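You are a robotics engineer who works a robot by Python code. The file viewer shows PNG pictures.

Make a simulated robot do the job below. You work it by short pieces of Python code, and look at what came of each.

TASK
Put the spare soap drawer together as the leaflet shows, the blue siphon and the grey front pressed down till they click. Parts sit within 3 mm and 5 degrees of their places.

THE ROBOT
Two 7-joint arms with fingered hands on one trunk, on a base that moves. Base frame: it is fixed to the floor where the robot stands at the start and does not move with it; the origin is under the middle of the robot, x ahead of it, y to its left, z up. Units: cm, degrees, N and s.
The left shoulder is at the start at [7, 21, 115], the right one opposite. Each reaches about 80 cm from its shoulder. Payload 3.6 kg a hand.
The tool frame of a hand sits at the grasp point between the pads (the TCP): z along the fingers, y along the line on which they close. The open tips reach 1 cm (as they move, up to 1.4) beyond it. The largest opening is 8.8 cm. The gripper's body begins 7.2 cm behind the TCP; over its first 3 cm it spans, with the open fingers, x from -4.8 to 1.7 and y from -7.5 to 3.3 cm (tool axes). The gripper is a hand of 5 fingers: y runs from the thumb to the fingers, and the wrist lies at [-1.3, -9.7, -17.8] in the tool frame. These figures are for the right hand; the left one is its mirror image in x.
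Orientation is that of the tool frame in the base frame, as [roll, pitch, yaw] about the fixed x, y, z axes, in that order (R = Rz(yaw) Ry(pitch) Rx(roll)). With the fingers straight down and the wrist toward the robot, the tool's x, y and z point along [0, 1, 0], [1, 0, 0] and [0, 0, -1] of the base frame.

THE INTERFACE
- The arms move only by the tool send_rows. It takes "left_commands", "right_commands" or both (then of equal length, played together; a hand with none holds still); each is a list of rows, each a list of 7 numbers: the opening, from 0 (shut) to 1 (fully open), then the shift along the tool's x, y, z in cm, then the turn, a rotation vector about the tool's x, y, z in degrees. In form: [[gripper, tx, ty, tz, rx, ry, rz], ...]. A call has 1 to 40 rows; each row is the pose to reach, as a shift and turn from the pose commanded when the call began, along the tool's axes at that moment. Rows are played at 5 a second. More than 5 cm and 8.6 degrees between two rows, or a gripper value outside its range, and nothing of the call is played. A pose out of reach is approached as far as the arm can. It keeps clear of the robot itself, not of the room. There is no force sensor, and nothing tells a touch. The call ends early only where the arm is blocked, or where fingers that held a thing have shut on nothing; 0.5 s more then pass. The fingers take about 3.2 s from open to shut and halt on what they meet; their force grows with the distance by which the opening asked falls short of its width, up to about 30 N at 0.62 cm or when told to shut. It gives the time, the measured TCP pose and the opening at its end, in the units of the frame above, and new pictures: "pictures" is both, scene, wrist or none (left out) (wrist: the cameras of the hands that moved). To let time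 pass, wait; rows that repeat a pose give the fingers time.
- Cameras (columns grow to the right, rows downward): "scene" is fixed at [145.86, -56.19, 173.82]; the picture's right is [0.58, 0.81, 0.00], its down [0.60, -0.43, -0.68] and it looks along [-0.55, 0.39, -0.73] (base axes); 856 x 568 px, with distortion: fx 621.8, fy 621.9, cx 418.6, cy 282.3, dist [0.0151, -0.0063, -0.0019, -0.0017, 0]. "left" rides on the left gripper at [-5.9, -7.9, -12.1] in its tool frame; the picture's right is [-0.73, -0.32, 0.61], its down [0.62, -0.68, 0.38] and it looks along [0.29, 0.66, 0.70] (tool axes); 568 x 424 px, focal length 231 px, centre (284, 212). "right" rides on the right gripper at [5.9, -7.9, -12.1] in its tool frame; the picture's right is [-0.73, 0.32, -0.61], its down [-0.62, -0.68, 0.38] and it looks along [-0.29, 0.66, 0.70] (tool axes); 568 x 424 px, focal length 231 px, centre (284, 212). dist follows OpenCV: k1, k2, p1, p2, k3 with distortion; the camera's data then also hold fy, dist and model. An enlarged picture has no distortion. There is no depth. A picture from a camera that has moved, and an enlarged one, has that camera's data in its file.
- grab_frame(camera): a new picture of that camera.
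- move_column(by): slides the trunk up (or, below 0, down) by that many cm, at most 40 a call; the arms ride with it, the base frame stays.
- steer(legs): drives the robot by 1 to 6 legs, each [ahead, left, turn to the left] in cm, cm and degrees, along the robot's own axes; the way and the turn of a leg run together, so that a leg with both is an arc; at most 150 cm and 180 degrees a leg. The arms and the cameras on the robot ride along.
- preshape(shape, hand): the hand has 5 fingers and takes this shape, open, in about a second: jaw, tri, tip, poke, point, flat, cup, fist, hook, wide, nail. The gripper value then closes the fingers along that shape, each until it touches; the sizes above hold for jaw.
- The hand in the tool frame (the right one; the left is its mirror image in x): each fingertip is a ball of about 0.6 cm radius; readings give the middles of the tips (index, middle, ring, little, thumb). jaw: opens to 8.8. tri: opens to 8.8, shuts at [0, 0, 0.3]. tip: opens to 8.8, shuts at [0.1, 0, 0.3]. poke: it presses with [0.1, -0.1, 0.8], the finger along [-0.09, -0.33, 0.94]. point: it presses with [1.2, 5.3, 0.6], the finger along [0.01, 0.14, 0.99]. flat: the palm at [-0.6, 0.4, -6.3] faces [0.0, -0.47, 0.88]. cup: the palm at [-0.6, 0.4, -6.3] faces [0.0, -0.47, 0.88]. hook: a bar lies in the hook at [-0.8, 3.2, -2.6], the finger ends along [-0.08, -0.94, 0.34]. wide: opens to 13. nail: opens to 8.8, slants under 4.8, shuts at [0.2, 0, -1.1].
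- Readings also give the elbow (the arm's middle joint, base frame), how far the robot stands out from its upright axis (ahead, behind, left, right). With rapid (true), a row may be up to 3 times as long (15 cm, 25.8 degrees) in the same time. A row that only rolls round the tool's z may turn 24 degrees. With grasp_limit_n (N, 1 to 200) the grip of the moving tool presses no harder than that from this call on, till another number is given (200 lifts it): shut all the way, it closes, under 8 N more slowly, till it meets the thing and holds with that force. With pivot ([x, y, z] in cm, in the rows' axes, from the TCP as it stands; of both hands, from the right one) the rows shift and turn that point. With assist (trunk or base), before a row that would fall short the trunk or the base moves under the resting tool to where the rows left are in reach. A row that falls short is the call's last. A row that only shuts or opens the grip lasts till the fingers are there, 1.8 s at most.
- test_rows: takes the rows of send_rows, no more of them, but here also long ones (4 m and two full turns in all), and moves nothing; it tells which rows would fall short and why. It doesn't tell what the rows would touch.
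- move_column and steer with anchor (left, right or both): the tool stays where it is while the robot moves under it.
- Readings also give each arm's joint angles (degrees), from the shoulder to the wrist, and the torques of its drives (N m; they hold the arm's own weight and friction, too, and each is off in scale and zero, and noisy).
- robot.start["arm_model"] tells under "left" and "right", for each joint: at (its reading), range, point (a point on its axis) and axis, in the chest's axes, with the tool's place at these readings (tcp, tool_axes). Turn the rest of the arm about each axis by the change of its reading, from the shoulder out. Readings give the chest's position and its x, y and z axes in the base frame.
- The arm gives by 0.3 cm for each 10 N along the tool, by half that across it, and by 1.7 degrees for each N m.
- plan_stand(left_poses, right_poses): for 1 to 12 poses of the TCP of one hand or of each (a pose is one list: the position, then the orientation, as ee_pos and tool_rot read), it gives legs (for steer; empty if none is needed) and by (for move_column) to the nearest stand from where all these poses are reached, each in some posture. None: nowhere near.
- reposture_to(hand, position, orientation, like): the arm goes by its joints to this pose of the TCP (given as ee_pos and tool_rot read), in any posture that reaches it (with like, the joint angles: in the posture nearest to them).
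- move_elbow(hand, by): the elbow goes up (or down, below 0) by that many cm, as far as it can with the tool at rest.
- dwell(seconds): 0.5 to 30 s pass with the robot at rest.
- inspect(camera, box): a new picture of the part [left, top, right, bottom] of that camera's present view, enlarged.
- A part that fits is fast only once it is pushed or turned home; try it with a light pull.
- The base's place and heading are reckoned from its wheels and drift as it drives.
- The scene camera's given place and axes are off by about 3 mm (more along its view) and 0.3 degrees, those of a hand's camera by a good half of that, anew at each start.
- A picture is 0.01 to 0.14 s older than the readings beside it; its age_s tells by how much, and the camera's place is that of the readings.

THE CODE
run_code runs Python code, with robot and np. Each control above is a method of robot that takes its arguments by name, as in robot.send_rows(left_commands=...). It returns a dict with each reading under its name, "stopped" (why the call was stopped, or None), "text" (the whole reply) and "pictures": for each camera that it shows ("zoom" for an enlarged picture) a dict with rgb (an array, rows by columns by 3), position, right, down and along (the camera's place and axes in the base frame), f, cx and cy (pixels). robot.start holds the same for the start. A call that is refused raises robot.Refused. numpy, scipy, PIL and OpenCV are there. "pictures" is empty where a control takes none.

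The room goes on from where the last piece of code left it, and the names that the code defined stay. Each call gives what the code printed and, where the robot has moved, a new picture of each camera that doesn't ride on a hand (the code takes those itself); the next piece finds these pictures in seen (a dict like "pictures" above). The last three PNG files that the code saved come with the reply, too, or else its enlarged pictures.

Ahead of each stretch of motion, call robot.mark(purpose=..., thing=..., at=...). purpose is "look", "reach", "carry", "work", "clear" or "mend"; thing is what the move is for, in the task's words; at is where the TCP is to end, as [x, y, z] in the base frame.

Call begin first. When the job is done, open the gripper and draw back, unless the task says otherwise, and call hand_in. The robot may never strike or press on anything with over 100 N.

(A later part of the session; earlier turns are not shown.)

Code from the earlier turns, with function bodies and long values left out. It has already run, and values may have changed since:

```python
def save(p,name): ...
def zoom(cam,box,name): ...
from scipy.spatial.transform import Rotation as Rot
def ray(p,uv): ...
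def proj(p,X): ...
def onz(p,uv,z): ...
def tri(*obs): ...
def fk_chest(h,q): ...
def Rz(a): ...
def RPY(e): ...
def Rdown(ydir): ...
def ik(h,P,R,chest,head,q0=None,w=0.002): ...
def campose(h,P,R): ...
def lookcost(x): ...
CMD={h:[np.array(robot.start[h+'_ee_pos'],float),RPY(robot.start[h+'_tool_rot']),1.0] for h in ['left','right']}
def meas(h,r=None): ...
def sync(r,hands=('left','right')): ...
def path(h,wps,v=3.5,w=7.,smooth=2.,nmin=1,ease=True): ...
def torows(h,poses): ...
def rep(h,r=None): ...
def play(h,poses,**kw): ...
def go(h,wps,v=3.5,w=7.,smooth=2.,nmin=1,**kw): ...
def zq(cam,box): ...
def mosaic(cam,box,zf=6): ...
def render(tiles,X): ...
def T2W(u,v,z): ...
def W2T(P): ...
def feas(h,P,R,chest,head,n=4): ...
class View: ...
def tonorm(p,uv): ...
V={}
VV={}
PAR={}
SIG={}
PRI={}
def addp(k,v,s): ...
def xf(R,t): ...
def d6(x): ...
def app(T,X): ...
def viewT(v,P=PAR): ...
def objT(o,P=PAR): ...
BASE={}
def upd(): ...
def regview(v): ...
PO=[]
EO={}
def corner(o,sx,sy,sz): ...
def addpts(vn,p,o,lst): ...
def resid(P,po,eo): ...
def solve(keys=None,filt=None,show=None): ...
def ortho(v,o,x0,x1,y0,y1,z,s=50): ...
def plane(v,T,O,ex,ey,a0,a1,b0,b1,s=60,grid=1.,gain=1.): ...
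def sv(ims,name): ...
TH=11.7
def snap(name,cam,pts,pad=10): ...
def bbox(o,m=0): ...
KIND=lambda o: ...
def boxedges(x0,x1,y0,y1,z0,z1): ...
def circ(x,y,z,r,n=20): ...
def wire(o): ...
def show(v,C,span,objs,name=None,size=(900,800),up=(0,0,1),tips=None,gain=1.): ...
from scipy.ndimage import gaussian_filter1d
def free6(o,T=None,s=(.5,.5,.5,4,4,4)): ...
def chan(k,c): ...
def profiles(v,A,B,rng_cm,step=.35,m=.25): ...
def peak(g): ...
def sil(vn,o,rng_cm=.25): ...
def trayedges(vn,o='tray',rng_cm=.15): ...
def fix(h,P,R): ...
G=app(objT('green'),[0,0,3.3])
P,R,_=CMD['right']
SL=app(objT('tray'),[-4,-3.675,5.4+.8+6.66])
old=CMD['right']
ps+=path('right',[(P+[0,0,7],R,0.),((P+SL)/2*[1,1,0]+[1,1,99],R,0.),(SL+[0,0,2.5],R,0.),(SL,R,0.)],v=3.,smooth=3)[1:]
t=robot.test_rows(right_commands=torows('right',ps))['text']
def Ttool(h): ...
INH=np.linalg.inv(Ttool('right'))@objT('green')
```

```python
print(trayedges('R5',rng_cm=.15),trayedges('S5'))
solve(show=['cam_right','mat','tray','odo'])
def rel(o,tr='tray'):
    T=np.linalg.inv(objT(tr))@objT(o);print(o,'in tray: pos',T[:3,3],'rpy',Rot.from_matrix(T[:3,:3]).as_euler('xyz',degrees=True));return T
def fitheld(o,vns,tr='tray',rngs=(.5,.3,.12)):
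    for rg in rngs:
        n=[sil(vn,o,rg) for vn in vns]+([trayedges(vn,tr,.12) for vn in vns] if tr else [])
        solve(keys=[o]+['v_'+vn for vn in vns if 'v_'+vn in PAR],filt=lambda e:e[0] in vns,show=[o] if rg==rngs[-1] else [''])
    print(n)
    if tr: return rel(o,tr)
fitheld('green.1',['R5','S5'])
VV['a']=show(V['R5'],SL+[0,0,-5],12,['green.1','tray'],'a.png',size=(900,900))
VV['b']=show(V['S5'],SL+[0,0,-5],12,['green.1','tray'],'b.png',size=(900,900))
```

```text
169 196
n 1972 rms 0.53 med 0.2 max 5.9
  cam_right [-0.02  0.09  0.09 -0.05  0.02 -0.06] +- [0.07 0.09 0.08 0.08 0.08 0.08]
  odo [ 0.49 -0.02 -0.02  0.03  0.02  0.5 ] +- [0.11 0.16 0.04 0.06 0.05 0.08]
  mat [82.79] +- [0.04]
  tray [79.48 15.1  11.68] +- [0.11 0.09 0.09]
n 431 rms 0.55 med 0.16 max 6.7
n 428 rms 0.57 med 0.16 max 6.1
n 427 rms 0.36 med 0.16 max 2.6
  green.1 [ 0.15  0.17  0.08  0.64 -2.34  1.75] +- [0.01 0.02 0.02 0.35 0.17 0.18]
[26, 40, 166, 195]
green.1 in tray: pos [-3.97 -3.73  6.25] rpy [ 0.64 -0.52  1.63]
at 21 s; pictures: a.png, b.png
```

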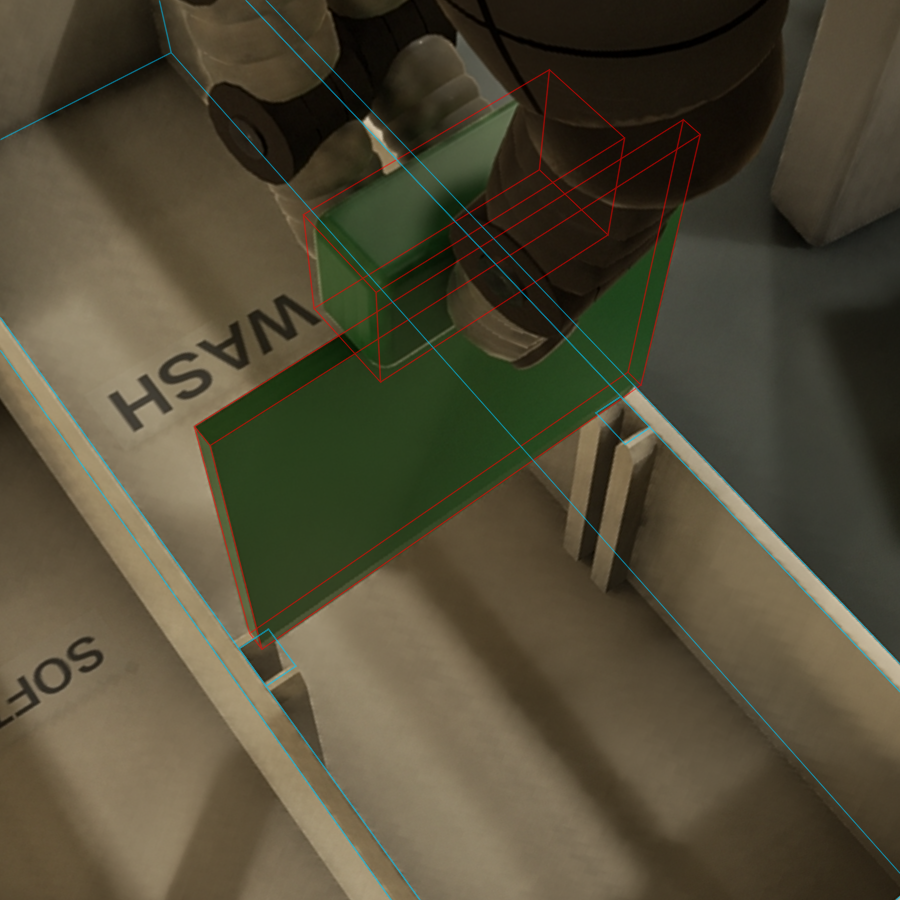

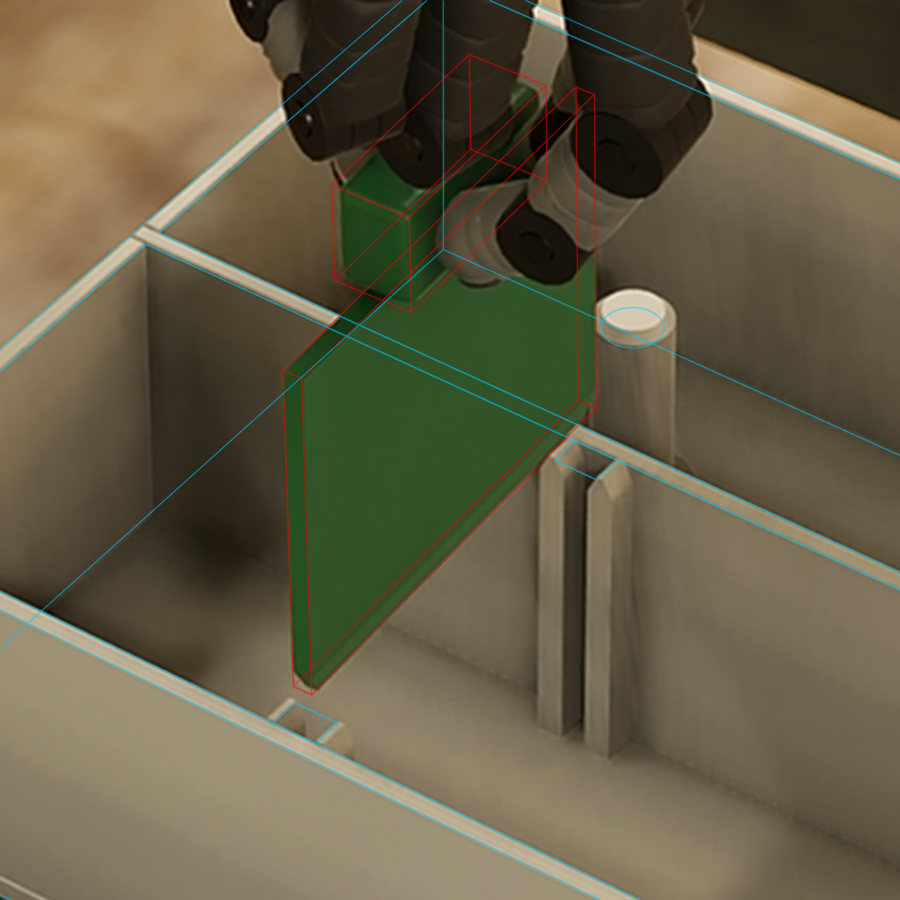

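```python
def toolfor(h,o,pos,tr='tray',Rl=np.eye(3)):
    """tool command that brings held o (as just measured) to pos in the tray frame"""
    D=objT(tr)@xf(Rl,pos)@np.linalg.inv(objT(o));T=D@xf(CMD[h][1],CMD[h][0]);return T[:3,3],T[:3,:3]
def chain(h,*segs):
    old=CMD[h];ps=[]
    for wps,kw in segs:
        ps+=path(h,wps,**kw);CMD[h]=list(ps[-1])
    CMD[h]=old;return ps
A=toolfor('right','green.1',[-4,-3.675,5.75]);B=toolfor('right','green.1',[-4,-3.675,3.8])
T0=Ttool('right')
r=play('right',chain('right',([(*A,0.)],dict(nmin=2)),([(*B,0.)],dict(v=.35,ease=False))))
free6('green.2',Ttool('right')@np.linalg.inv(T0)@objT('green.1'))
snap('R6','right',np.r_[bbox('green.2'),bbox('tray')],15);snap('S6','scene',np.r_[bbox('green.2'),bbox('tray')],5)
fitheld('green.2',['R6','S6'],rngs=(.2,.1))
VV['a']=show(V['R6'],SL+[0,0,-6],12,['green.2'],'a.png',size=(800,800))
VV['b']=show(V['S6'],SL+[0,0,-6],12,['green.2'],'b.png',size=(800,800))
```

```text
right t 22.5 stop None pos [76.46, 10.85, 93.18] rot [-179.4, 0.8, 100.1] w 0.4 cmd [76.33 10.86 93.2 ] 
  q [93.9, 10.1, -127.3, 111.5, -137.9, 71.3, -56.5] tau [11.52, 0.3, 5.0, -0.04, -0.37, 0.26, 0.07] 
  tips [[0.74, 0.7, 0.43], [-0.7, 0.7, 0.31], [-2.12, -0.4, -5.52], [-3.11, -0.56, -5.88], [0.07, -1.17, 0.34]] chest [33.1, 1.12, 128.11]
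n 398 rms 0.68 med 0.2 max 5.1
n 404 rms 0.55 med 0.18 max 4.5
  green.2 [-0.1  -0.05  0.    0.17  0.21 -0.99] +- [0.01 0.04 0.02 0.48 0.22 0.22]
[23, 33, 154, 194]
green.2 in tray: pos [-3.98 -3.58  3.74] rpy [ 0.22  0.21 -0.96]
at 22 s; pictures: scene, a.png, b.png
```

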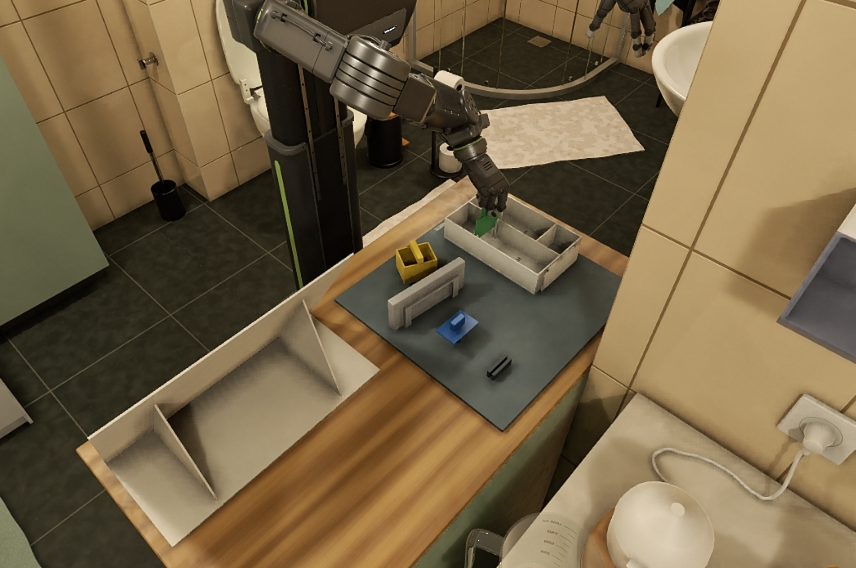

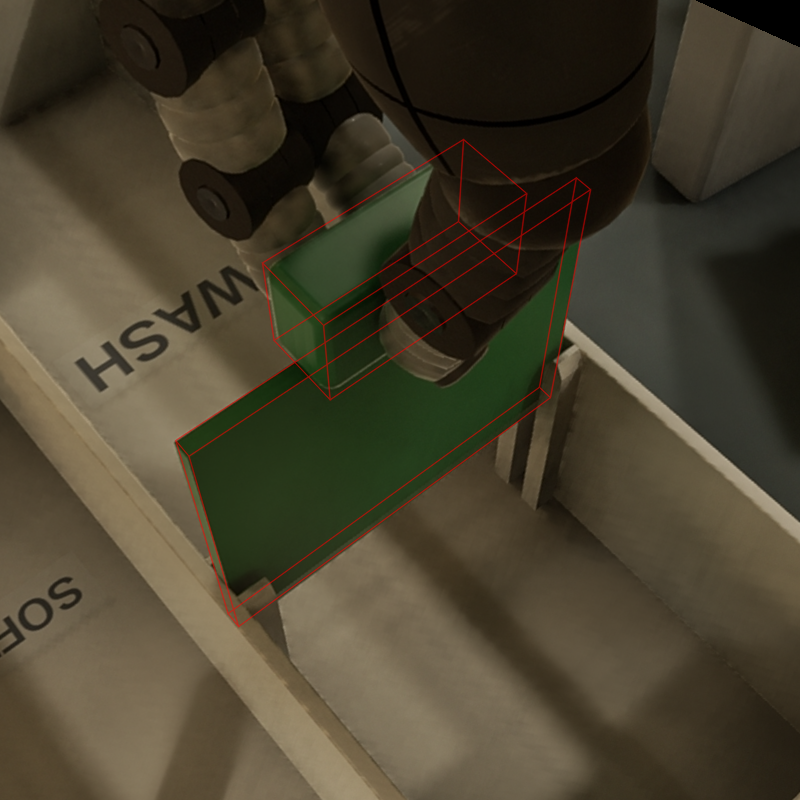

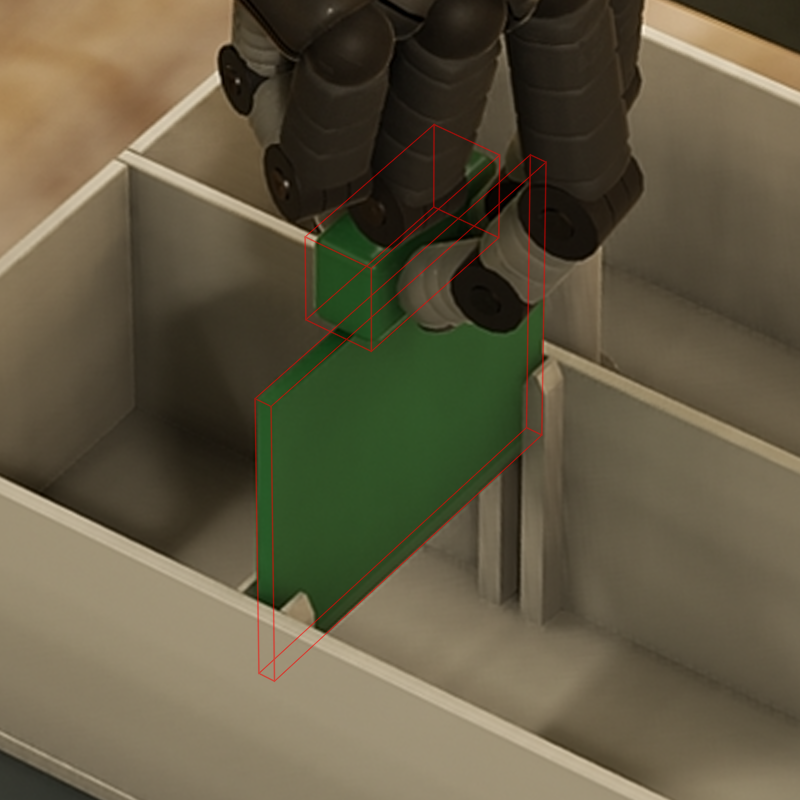

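```python
P,R,_=CMD['right']
P2=P+Rz(TH)@[-.02,-.07,-3.47];R2=Rz(.6)@R
r=play('right',path('right',[(P2,R2,0.)],v=.7))
robot.mark(purpose='clear',thing='green flap of the soap drawer',at=(P2+[0,0,5]).tolist())
r=play('right',[(P2,R2,.34)])
free6('green.3',objT('tray')@xf(np.eye(3),[-4,-3.675,.3]))
snap('R7','right',np.r_[bbox('green.3'),bbox('tray')],15);snap('S7','scene',np.r_[bbox('green.3'),bbox('tray')],5)
fitheld('green.3',['R7','S7'],rngs=(.2,.1))
VV['a']=show(V['R7'],SL+[0,0,-9],12,['green.3'],'a.png',size=(800,800))
VV['b']=show(V['R7'],app(objT('tray'),[-6,3.675,3]),7,['tray'],'b.png',size=(800,800),up=(1,0,0))
```

```text
right t 24.1 stop None pos [76.36, 10.81, 89.96] rot [-179.4, 0.7, 100.6] w 0.4 cmd [76.32 10.79 89.73] 
  q [89.6, 9.0, -129.6, 107.8, -142.0, 69.7, -55.4] tau [10.8, 0.13, 4.29, 0.1, -0.17, 0.16, 0.08] 
  tips [[0.74, 0.7, 0.43], [-0.7, 0.7, 0.31], [-2.12, -0.4, -5.52], [-3.11, -0.56, -5.88], [0.07, -1.17, 0.34]] chest [33.09, 1.13, 128.11]
right t 26.1 stop None pos [76.34, 10.69, 89.82] rot [-179.4, 0.7, 100.6] w 2.82 cmd [76.32 10.79 89.73] 
  q [89.5, 8.9, -129.6, 107.6, -142.0, 69.7, -55.4] tau [12.2, 0.49, 4.92, 0.33, -0.21, 0.22, 0.05] 
  tips [[0.72, 2.14, 0.35], [-0.76, 2.14, 0.35], [-2.14, -0.53, -4.71], [-3.06, -0.72, -5.3], [0.0, -2.25, 0.29]] chest [33.1, 1.13, 128.11]
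n 343 rms 0.43 med 0.19 max 3.3
n 346 rms 0.41 med 0.17 max 2.5
  green.3 [-0.15 -0.19  0.13  0.36  1.38 -0.61] +- [0.07 0.08 0.06 1.13 0.55 0.84]
[4, 15, 144, 183]
green.3 in tray: pos [-4.15 -3.86  0.43] rpy [ 0.36  1.38 -0.61]
at 26 s; pictures: scene, a.png, b.png
```

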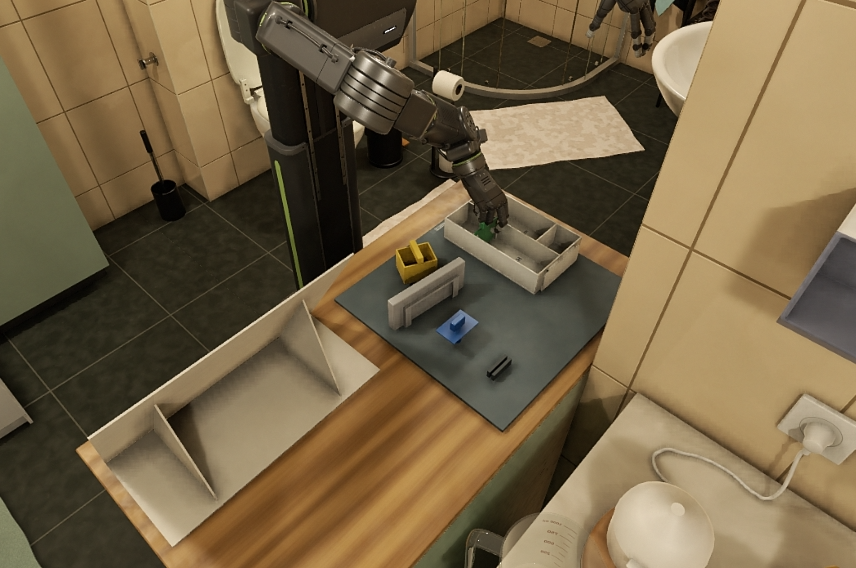

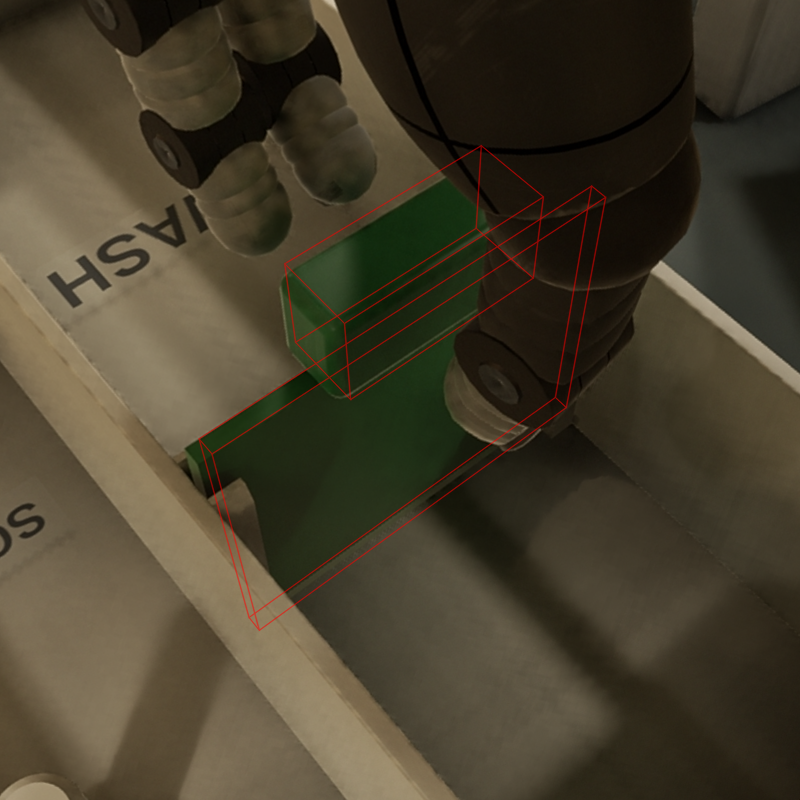

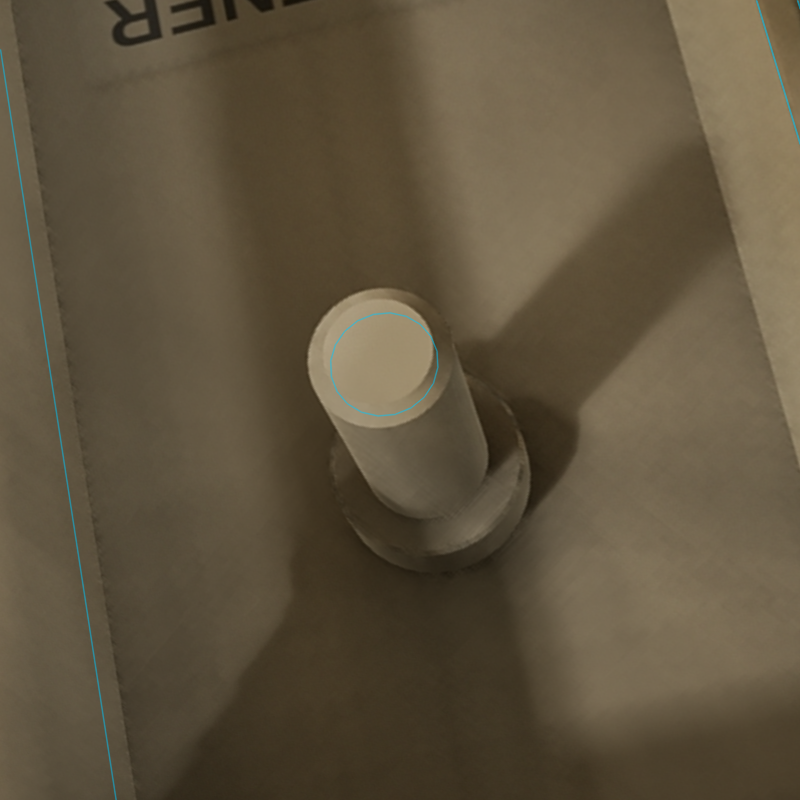

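```python
Ti=np.linalg.inv(objT('tray'))
for z in [4.2,4.3,4.4,1.1,1.,.9,.8,.3]:
    c=proj(VV['b'],app(objT('tray'),np.array(circ(-6,3.675,z,.45 if z>3 else .95,60))[:,0]));print(z,c.min(0),c.max(0))
Bp=app(objT('blue'),[.17,-.03,5.2]);print(Bp)
robot.mark(purpose='reach',thing='blue siphon',at=Bp.tolist())
P,R,_=CMD['right'];Rd=Rdown(TH)
ps=path('right',[(P+[0,0,5],R,.34),((P+Bp)/2*[1,1,0]+[1.5,1.5,96],Rd,.34),(Bp+[0,0,6.5],Rd,.34),(Bp+[0,0,2.6],Rd,.34)],v=3,smooth=2.5)
r=play('right',ps)
snap('R8','right',bbox('blue'),15)
print(sil('R8','blue',.25));solve(keys=['blue','v_R8','cam_right'],show=['blue','v_R8'])
print(app(objT('blue'),[.17,-.03,5.2]))
VV['a']=show(V['R8'],Bp,12,['blue'],'a.png',size=(800,800),tips='right')
```

```text
4.2 [325.71 303.97] [434.8  408.26]
4.3 [323.6  299.71] [433.33 404.56]
4.4 [321.46 295.4 ] [431.84 400.82]
1.1 [329.87 366.21] [524.7 555.1]
1.0 [331.61 369.43] [525.47 557.46]
0.9 [333.33 372.62] [526.24 559.79]
0.8 [335.03 375.78] [526.99 562.1 ]
0.3 [343.29 391.11] [530.67 573.3 ]
[92.98 -9.02 87.92]
right t 30.2 stop None pos [93.17, -9.07, 90.5] rot [-179.9, 0.0, 101.6] w 2.82 cmd [92.98 -9.02 90.52] 
  q [87.3, 45.8, -123.6, 96.0, -143.9, 41.7, -93.1] tau [11.64, 0.3, 5.48, -0.19, -0.16, 0.0, 0.1] 
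  tips [[0.72, 2.14, 0.35], [-0.76, 2.14, 0.35], [-2.14, -0.53, -4.71], [-3.0, -0.72, -5.2], [0.0, -2.25, 0.29]] chest [33.19, 0.92, 128.17]
47
n 2831 rms 0.52 med 0.19 max 5.9
  blue [ 0.02 -0.01  0.   -0.01 -0.44  0.17] +- [0.01 0.01 0.01 0.12 0.16 0.06]
  v_R8 [-0.02  0.09  0.05 -0.09 -0.02 -0.  ] +- [0.03 0.03 0.02 0.08 0.08 0.08]
[92.98 -9.02 87.92]
at 30 s; pictures: scene, a.png
```

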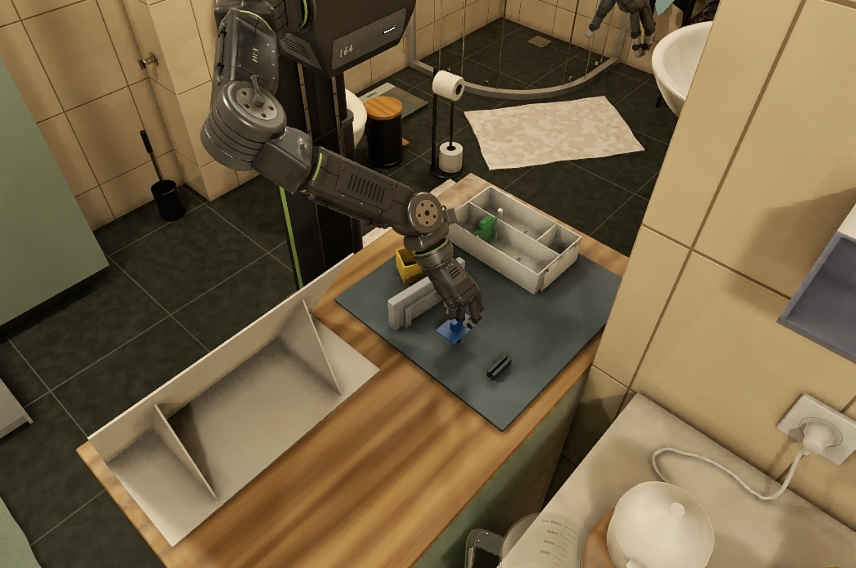

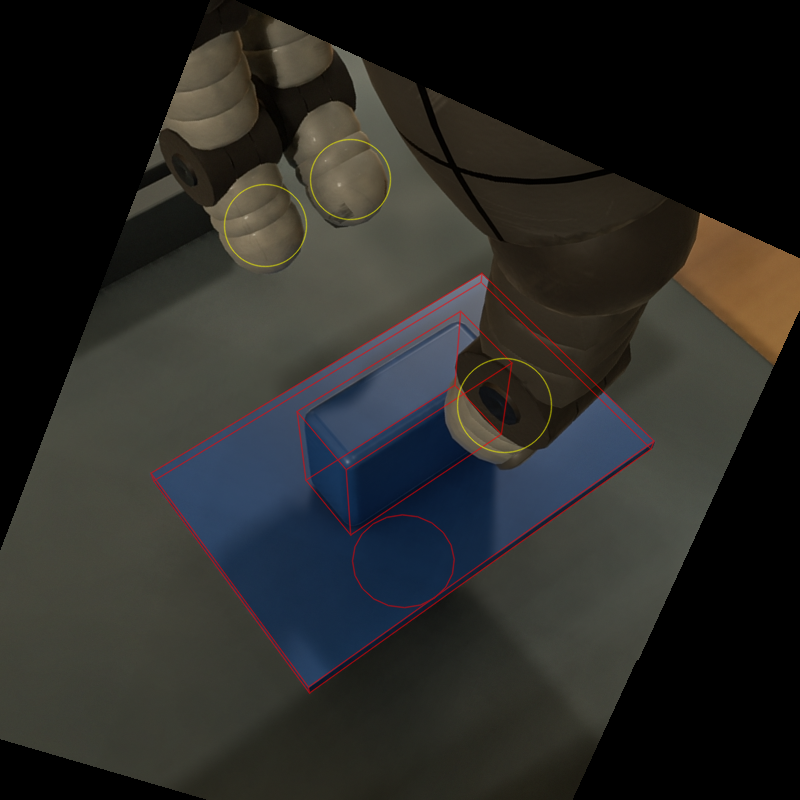

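```python
P=CMD['right'][0]+Rz(TH)@[-.15,0,-2.7]
r=play('right',path('right',[(P,Rd,.26)],v=1.)+[(P,Rd,0.)],grasp_limit_n=20)
free6('blue.1',objT('blue'));snap('R9','right',bbox('blue'),15);snap('S9','scene',bbox('blue'),10)
fitheld('blue.1',['R9','S9'],tr=None);rel('blue.1')
VV['a']=show(V['R9'],Bp,12,['blue.1'],'a.png',size=(800,800),tips='right')
VV['b']=show(V['S9'],Bp,12,['blue.1'],'b.png',size=(800,800),tips='right')
```

```text
right t 33.1 stop None pos [92.84, -9.01, 87.78] rot [-179.9, 0.0, 101.6] w 0.53 cmd [92.83 -9.06 87.82] 
  q [83.0, 44.3, -122.9, 93.0, -147.8, 40.3, -90.6] tau [12.44, 1.59, 5.28, -0.29, -0.21, 0.03, 0.04] 
  tips [[0.82, 0.81, 0.45], [-0.87, 1.01, 0.27], [-2.09, -0.58, -5.01], [-2.97, -0.67, -5.66], [-0.11, -0.98, 0.14]] chest [33.18, 0.93, 128.17]
n 73 rms 4.07 med 0.6 max 17.9
n 76 rms 3.59 med 0.6 max 17.4
n 70 rms 1.67 med 0.53 max 6.1
  blue.1 [-0.15 -0.04  0.13  1.04  4.37  4.47] +- [0.03 0.04 0.05 0.34 0.3  0.16]
[43, 27]
blue.1 in tray: pos [  8.05 -26.37   0.06] rpy [1.16 3.88 4.78]
at 33 s; pictures: scene, a.png, b.png
```

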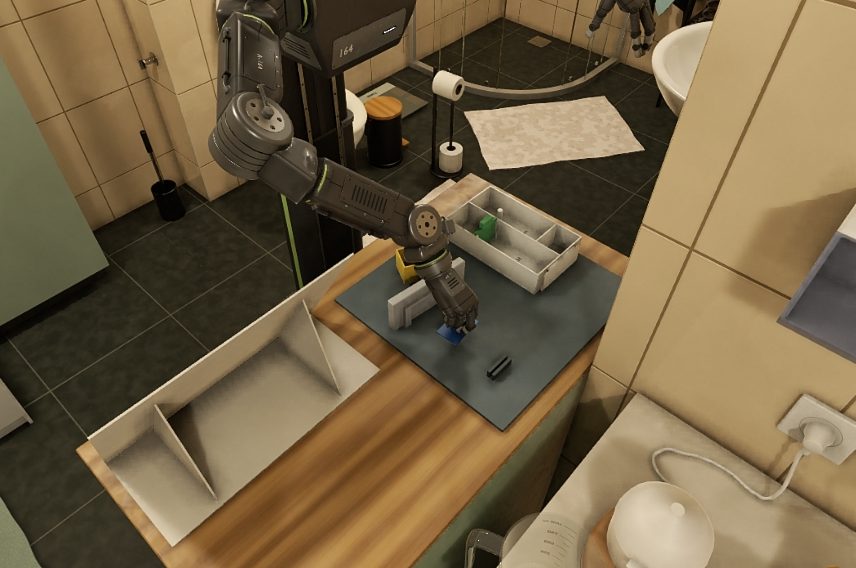

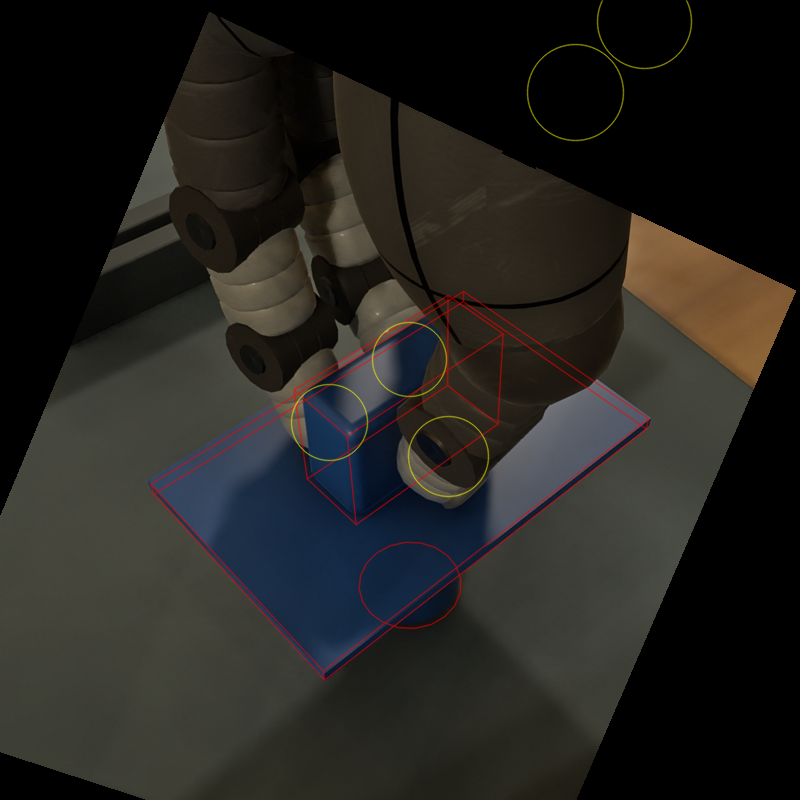

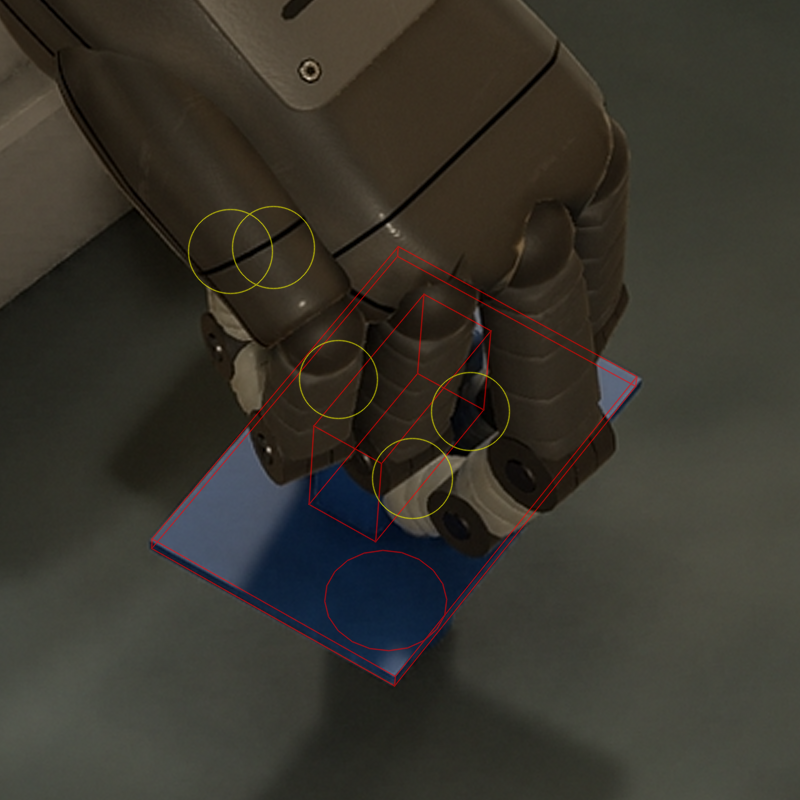

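```python
P,R,_=CMD['right'];T0=Ttool('right')
A=toolfor('right','blue.1',[-6,3.675,5.3],Rl=RPY([0,1.,0]))
robot.mark(purpose='carry',thing='blue siphon',at=(A[0]-[0,0,4.2]).tolist())
ps=path('right',[(P+[0,0,6.5],R,0.),((P+A[0])/2*[1,1,0]+[2,2,97.5],A[1],0.),(A[0]+[0,0,3.6],A[1],0.),(*A,0.)],v=2.8,smooth=2.5)
t=robot.test_rows(right_commands=torows('right',ps))['text'];print(t,len(ps))
if t.startswith('every'):
    r=play('right',ps)
    free6('blue.2',Ttool('right')@np.linalg.inv(T0)@objT('blue.1'))
    snap('R10','right',np.r_[bbox('blue.2'),bbox('tray')],15);snap('S10','scene',np.r_[bbox('blue.2'),bbox('tray')],5);snap('L10','left',np.r_[bbox('blue.2'),bbox('tray')],5)
    fitheld('blue.2',['R10','S10'])
    C=app(objT('tray'),[-6,3.675,7])
    VV['a']=show(V['R10'],C,12,['blue.2','tray'],'a.png',size=(900,900),gain=1.4)
    VV['b']=show(V['S10'],C,12,['blue.2','tray'],'b.png',size=(900,900),gain=1.2)
    VV['c']=show(V['L10'],C,12,['blue.2','tray'],'c.png',size=(600,600),up=(1,0,0))
```

```text
every row is in reach
right fingertips at the last pose, as now bent (base frame): [[73.5, 18.4, 92.7], [73.9, 16.7, 92.8], [72.2, 15.4, 98.1], [72.1, 14.5, 98.6], [71.8, 17.3, 92.8]] 18
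right t 37.9 stop None pos [72.77, 17.6, 93.12] rot [177.3, 0.9, 97.2] w 0.41 cmd [72.72 17.56 93.06] 
  q [89.5, -3.4, -123.0, 103.7, -134.9, 80.7, -51.5] tau [11.94, 0.82, 5.31, 0.54, -0.34, 0.27, 0.1] 
  tips [[0.94, 0.74, 0.28], [-0.91, 0.86, 0.18], [-2.11, -0.36, -5.48], [-3.18, -0.6, -5.85], [-0.02, -1.04, 0.28]] chest [33.09, 1.05, 128.09]
n 413 rms 1.08 med 0.21 max 10.8
n 414 rms 0.7 med 0.21 max 9.4
n 411 rms 0.48 med 0.21 max 4.1
  blue.2 [ 0.26 -0.05 -0.06 -1.85 -4.98 -2.39] +- [0.03 0.03 0.01 0.36 0.41 0.18]
[35, 34, 135, 207]
blue.2 in tray: pos [-5.72  3.62  5.34] rpy [-1.77 -3.85 -1.96]
at 38 s; pictures: scene, a.png, b.png, c.png
```

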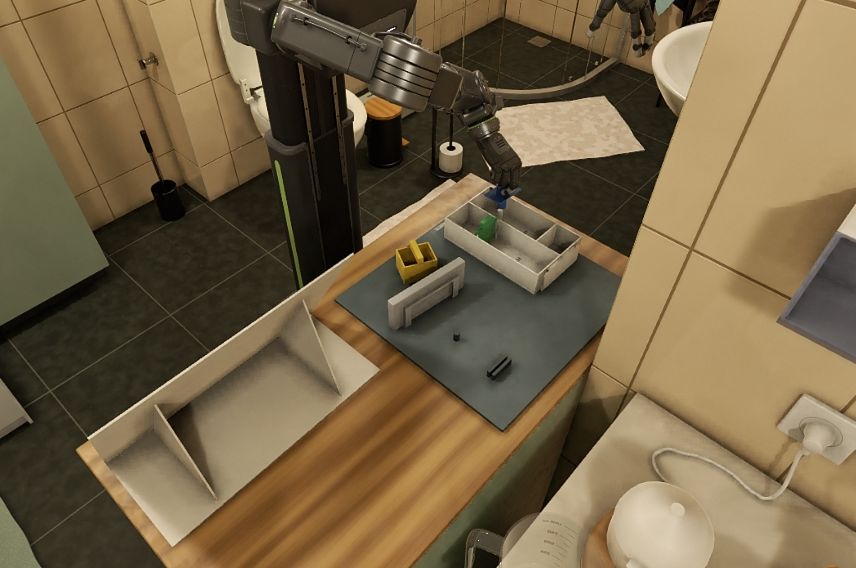

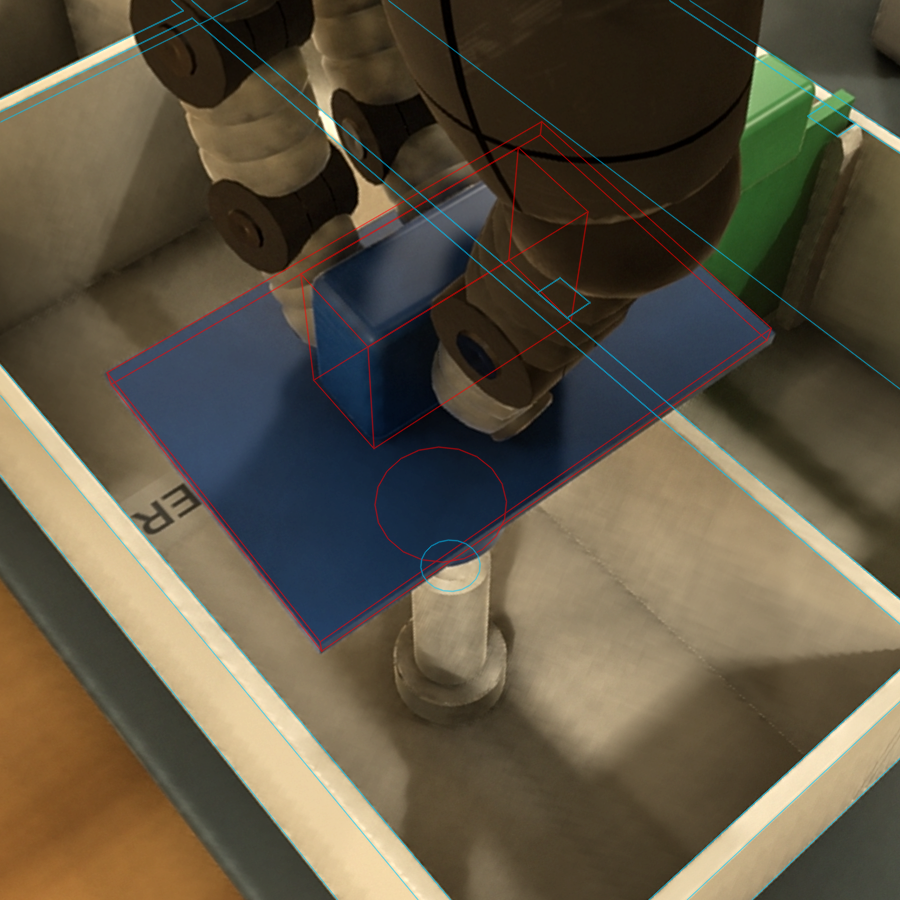

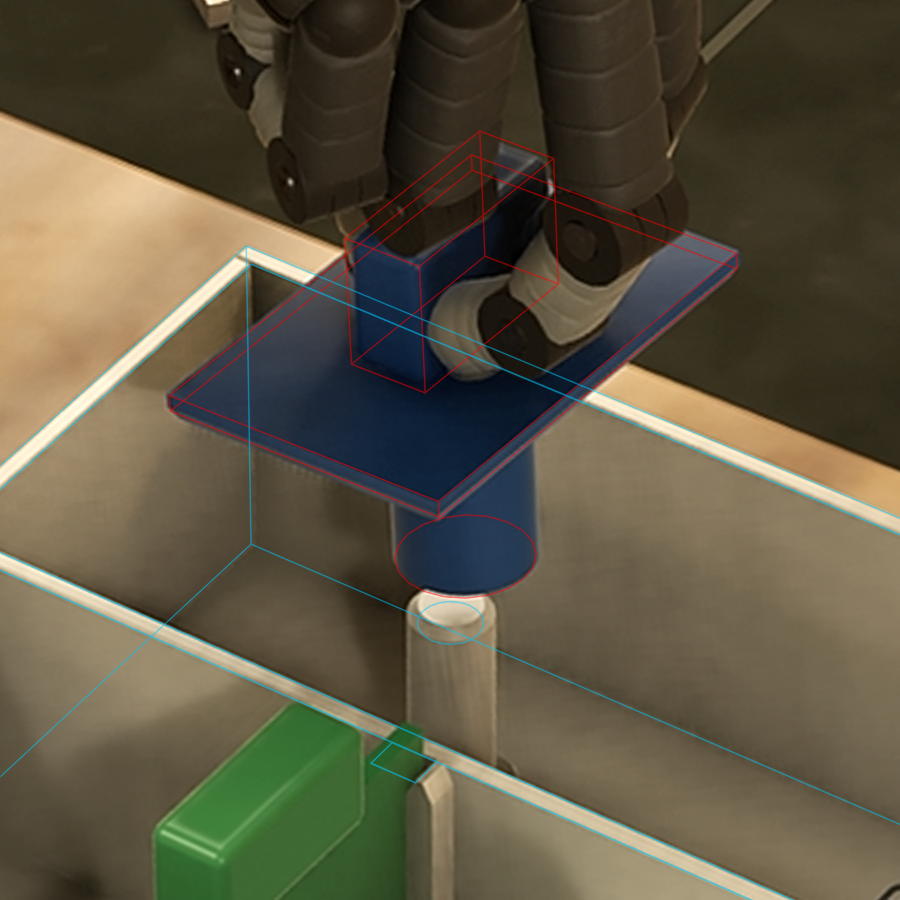

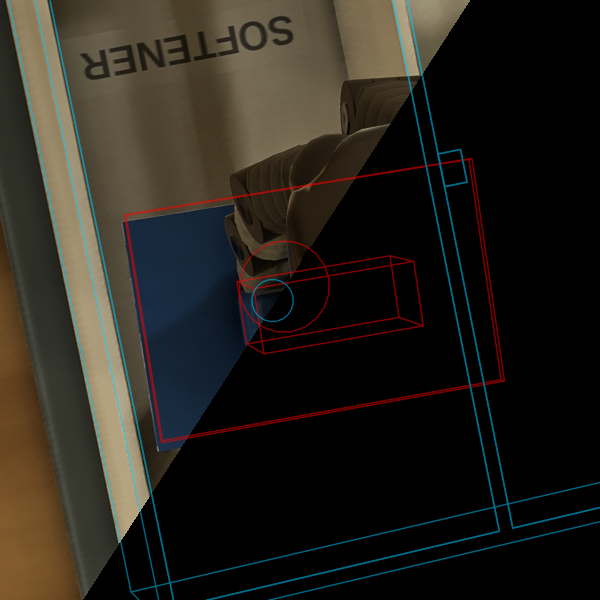

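```python
trayedges('L10',rng_cm=.2);solve(keys=['v_L10'],filt=lambda e:e[0]=='L10',show=['v_L10'])
PAR['d_blue'][:2]=[4.4,6.8];PRI['d_blue'][:2]=[4.4,6.8];SIG['d_blue'][:2]=.003
addpts('R10',VV['a'],'blue.2',[((1,1,1),(106,375)),((-1,1,1),(320,650)),((-1,-1,1),(775,333))])
fitheld('blue.2',['R10','S10','L10'],rngs=(.2,.12))
for vn in ['R10','S10','L10']:
    print(vn,[ (len(e[3]),round(float(np.median(resid(PAR,[],[e]))),1)) for e in EO[(vn,'blue.2')]])
VV['a']=show(V['R10'],C,10,['blue.2'],'a.png',size=(900,900),gain=1.6)
VV['b']=show(V['S10'],C,10,['blue.2'],'b.png',size=(900,900),gain=1.4)
```

```text
n 122 rms 1.46 med 0.31 max 5.2
  v_L10 [ 0.   -0.03  0.02  0.08 -0.02 -0.05] +- [0.03 0.04 0.04 0.04 0.05 0.04]
Traceback (most recent call last):
  File "code17", line 67, in solve
    s=least_squares(f,np.concatenate([PAR[k] for k in keys]),x_scale=sg,max_nfev=15)
  File "code17", line 66, in f
    r=resid(un(x),po,eo);r=np.sign(r)*np.sqrt(4*np.log1p(r*r/4));return np.r_[r,(x-pr)/sg]
  File "code17", line 55, in resid
    c=cam(vn,o,f(P));out.append((c[:2]/c[2]-xy)/s)
               ~^^^
  File "code17", line 31, in <lambda>
    def corner(o,sx,sy,sz): return lambda P:P['d_'+o]*np.array([sx/2,sy/2,sz])
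                                            ~^^^^^^^^
KeyError: 'd_blue.2'
at 38 s; pictures: none, as the robot has not moved
```

```python
def corner(o,sx,sy,sz): return lambda P:P['d_'+KIND(o)]*np.array([sx/2,sy/2,sz])
PO[:]=[p for p in PO if p[1]!='blue.2']
addpts('R10',VV['a'],'blue.2',[((1,1,1),(106,375)),((-1,1,1),(320,649)),((-1,-1,1),(775,333))])
fitheld('blue.2',['R10','S10','L10'],rngs=(.2,.12))
for vn in ['R10','S10','L10']:
    print(vn,[ (len(e[3]),round(float(np.median(resid(PAR,[],[e]))),1)) for e in EO[(vn,'blue.2')]])
VV['a']=show(V['R10'],C,10,['blue.2'],'a.png',size=(900,900),gain=1.6)
VV['b']=show(V['S10'],C,10,['blue.2'],'b.png',size=(900,900),gain=1.4)
```

```text
n 555 rms 0.54 med 0.23 max 4.0
n 555 rms 0.57 med 0.23 max 4.1
  blue.2 [ 0.22 -0.01 -0.04 -1.44 -4.54 -2.08] +- [0.03 0.02 0.01 0.31 0.35 0.14]
[35, 35, 17, 135, 207, 120]
blue.2 in tray: pos [-5.76  3.65  5.35] rpy [-1.37 -3.4  -1.68]
R10 [(3, -1.3), (11, 0.5), (16, 0.8), (5, -0.2)]
S10 [(10, -0.1), (5, -0.2), (13, 0.2), (2, 1.6), (5, 0.1)]
L10 [(11, 0.0), (6, -0.7)]
at 38 s; pictures: a.png, b.png
```

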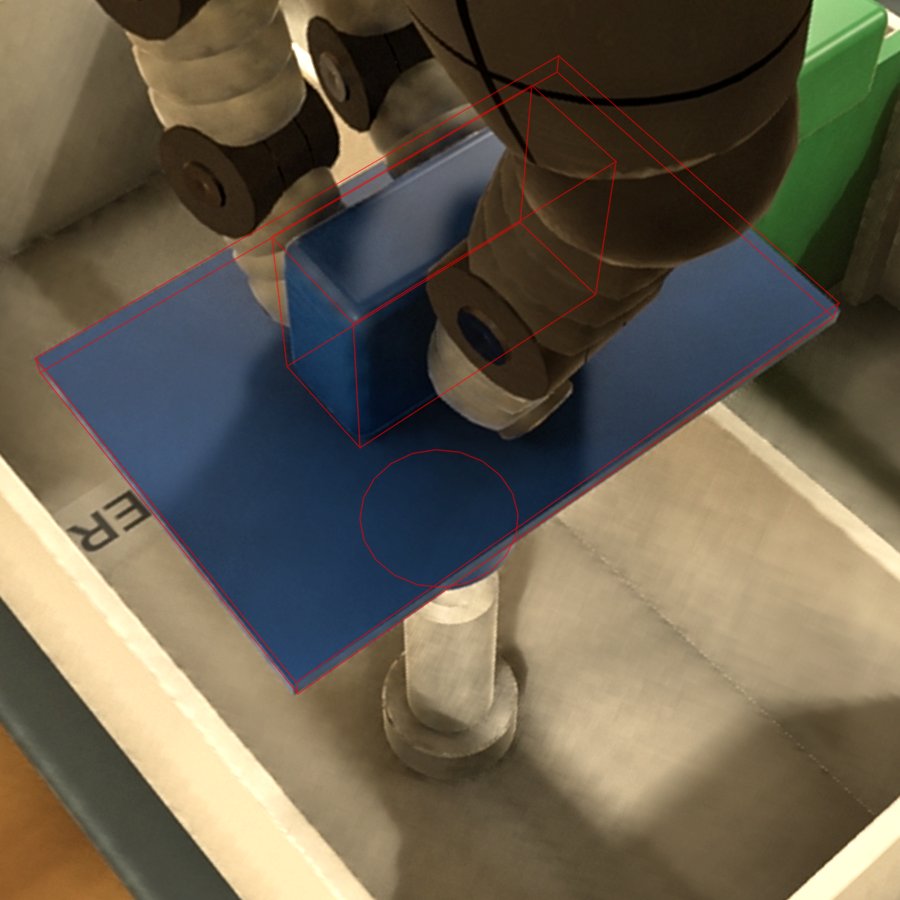

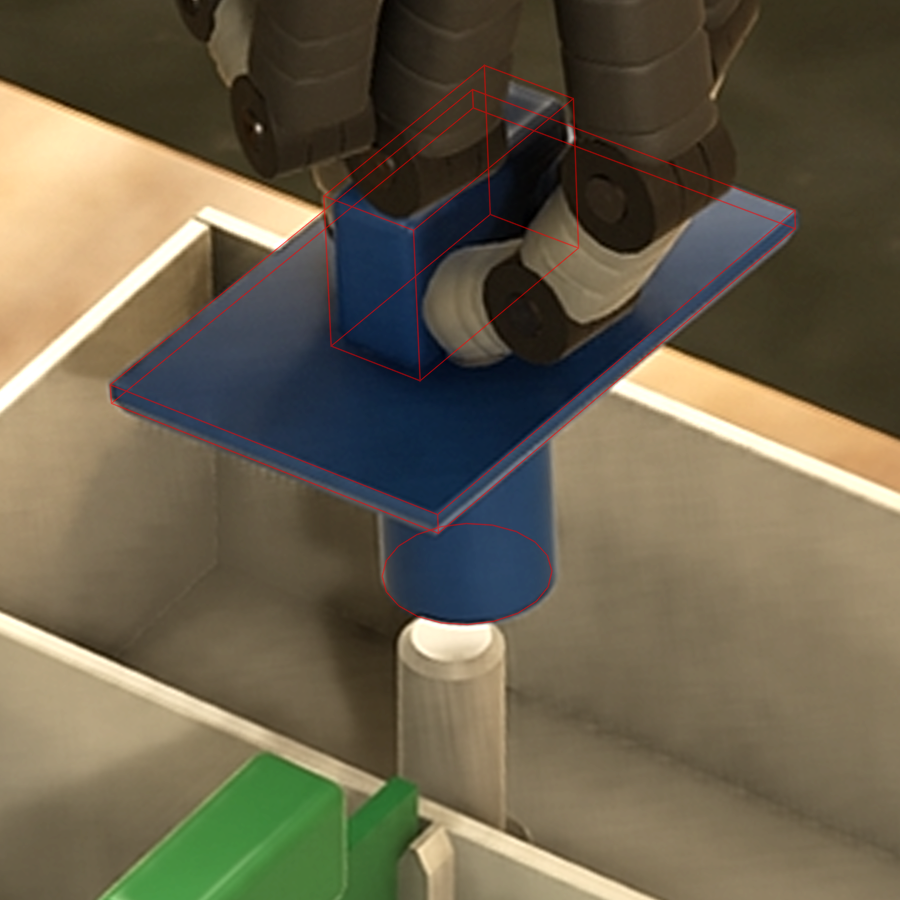

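```python
NV=[10]
def check(h,o_old,T0,cams=None,rngs=(.25,.12),tr='tray'):
    NV[0]+=1;o=KIND(o_old)+'.%d'%NV[0]
    free6(o,Ttool(h)@np.linalg.inv(T0)@objT(o_old));vns=[]
    for c in cams or [h,'scene']:
        vns.append(c[0].upper()+str(NV[0]));snap(vns[-1],c,np.r_[bbox(o),bbox('tray')],12)
        if c!='scene':
            trayedges(vns[-1],tr,.2);solve(keys=['v_'+vns[-1]],filt=lambda e:e[0]==vns[-1],show=[''])
    return o,fitheld(o,vns,tr,rngs),vns
T0=Ttool('right');A=toolfor('right','blue.2',[-6,3.675,4.6])
r=play('right',path('right',[(*A,0.)],nmin=3))
ob,T,vns=check('right','blue.2',T0)
if np.hypot(T[0,3]+6,T[1,3]-3.675)<.2:
    T0=Ttool('right');A=toolfor('right',ob,[-6,3.675,4.35]);B=toolfor('right',ob,[-6,3.675,2.3])
    r=play('right',chain('right',([(*A,0.)],{}),([(*B,0.)],dict(v=.35,ease=False))))
    ob,T,vns=check('right',ob,T0)
C=app(objT('tray'),[-6,3.675,5.5])
VV['a']=show(V[vns[0]],C,12,[ob],'a.png',size=(800,800),gain=1.4)
VV['b']=show(V[vns[1]],C,12,[ob],'b.png',size=(800,800),gain=1.2)
```

```text
right t 38.8 stop None pos [72.85, 17.47, 92.34] rot [-179.5, -0.3, 98.8] w 0.41 cmd [72.8  17.47 92.32] 
  q [89.1, -1.4, -122.7, 103.3, -134.3, 76.4, -54.3] tau [11.72, 0.11, 5.14, -0.02, -0.22, 0.21, 0.1] 
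  tips [[0.94, 0.74, 0.28], [-0.91, 0.86, 0.18], [-2.11, -0.36, -5.48], [-3.18, -0.6, -5.85], [-0.02, -1.04, 0.28]] chest [33.07, 1.1, 127.89]
n 135 rms 0.5 med 0.23 max 3.6
n 396 rms 0.75 med 0.2 max 9.6
n 391 rms 0.47 med 0.2 max 3.1
  blue.11 [ 0.01  0.02  0.05  0.23  0.28 -0.28] +- [0.04 0.04 0.02 0.43 0.46 0.21]
[32, 21, 134, 204]
blue.11 in tray: pos [-5.97  3.66  4.61] rpy [ 0.21  0.01 -0.42]
right t 40.6 stop None pos [72.86, 17.46, 90.04] rot [-179.4, -0.1, 99.4] w 0.41 cmd [72.75 17.5  90.01] 
  q [85.4, -1.6, -123.8, 100.7, -137.6, 75.7, -54.7] tau [11.01, -0.23, 5.12, 0.19, -0.29, 0.09, 0.07] 
  tips [[0.94, 0.74, 0.28], [-0.91, 0.86, 0.18], [-2.11, -0.36, -5.48], [-3.18, -0.6, -5.85], [-0.02, -1.04, 0.28]] chest [33.08, 1.1, 127.92]
n 128 rms 1.03 med 0.28 max 7.6
n 377 rms 0.79 med 0.19 max 12.0
n 376 rms 0.48 med 0.18 max 3.2
  blue.12 [-0.12  0.08  0.03  0.77  0.37  0.05] +- [0.04 0.05 0.02 0.56 0.51 0.24]
[35, 17, 128, 196]
blue.12 in tray: pos [-6.09  3.71  2.34] rpy [0.78 0.49 0.24]
at 41 s; pictures: scene, a.png, b.png
```

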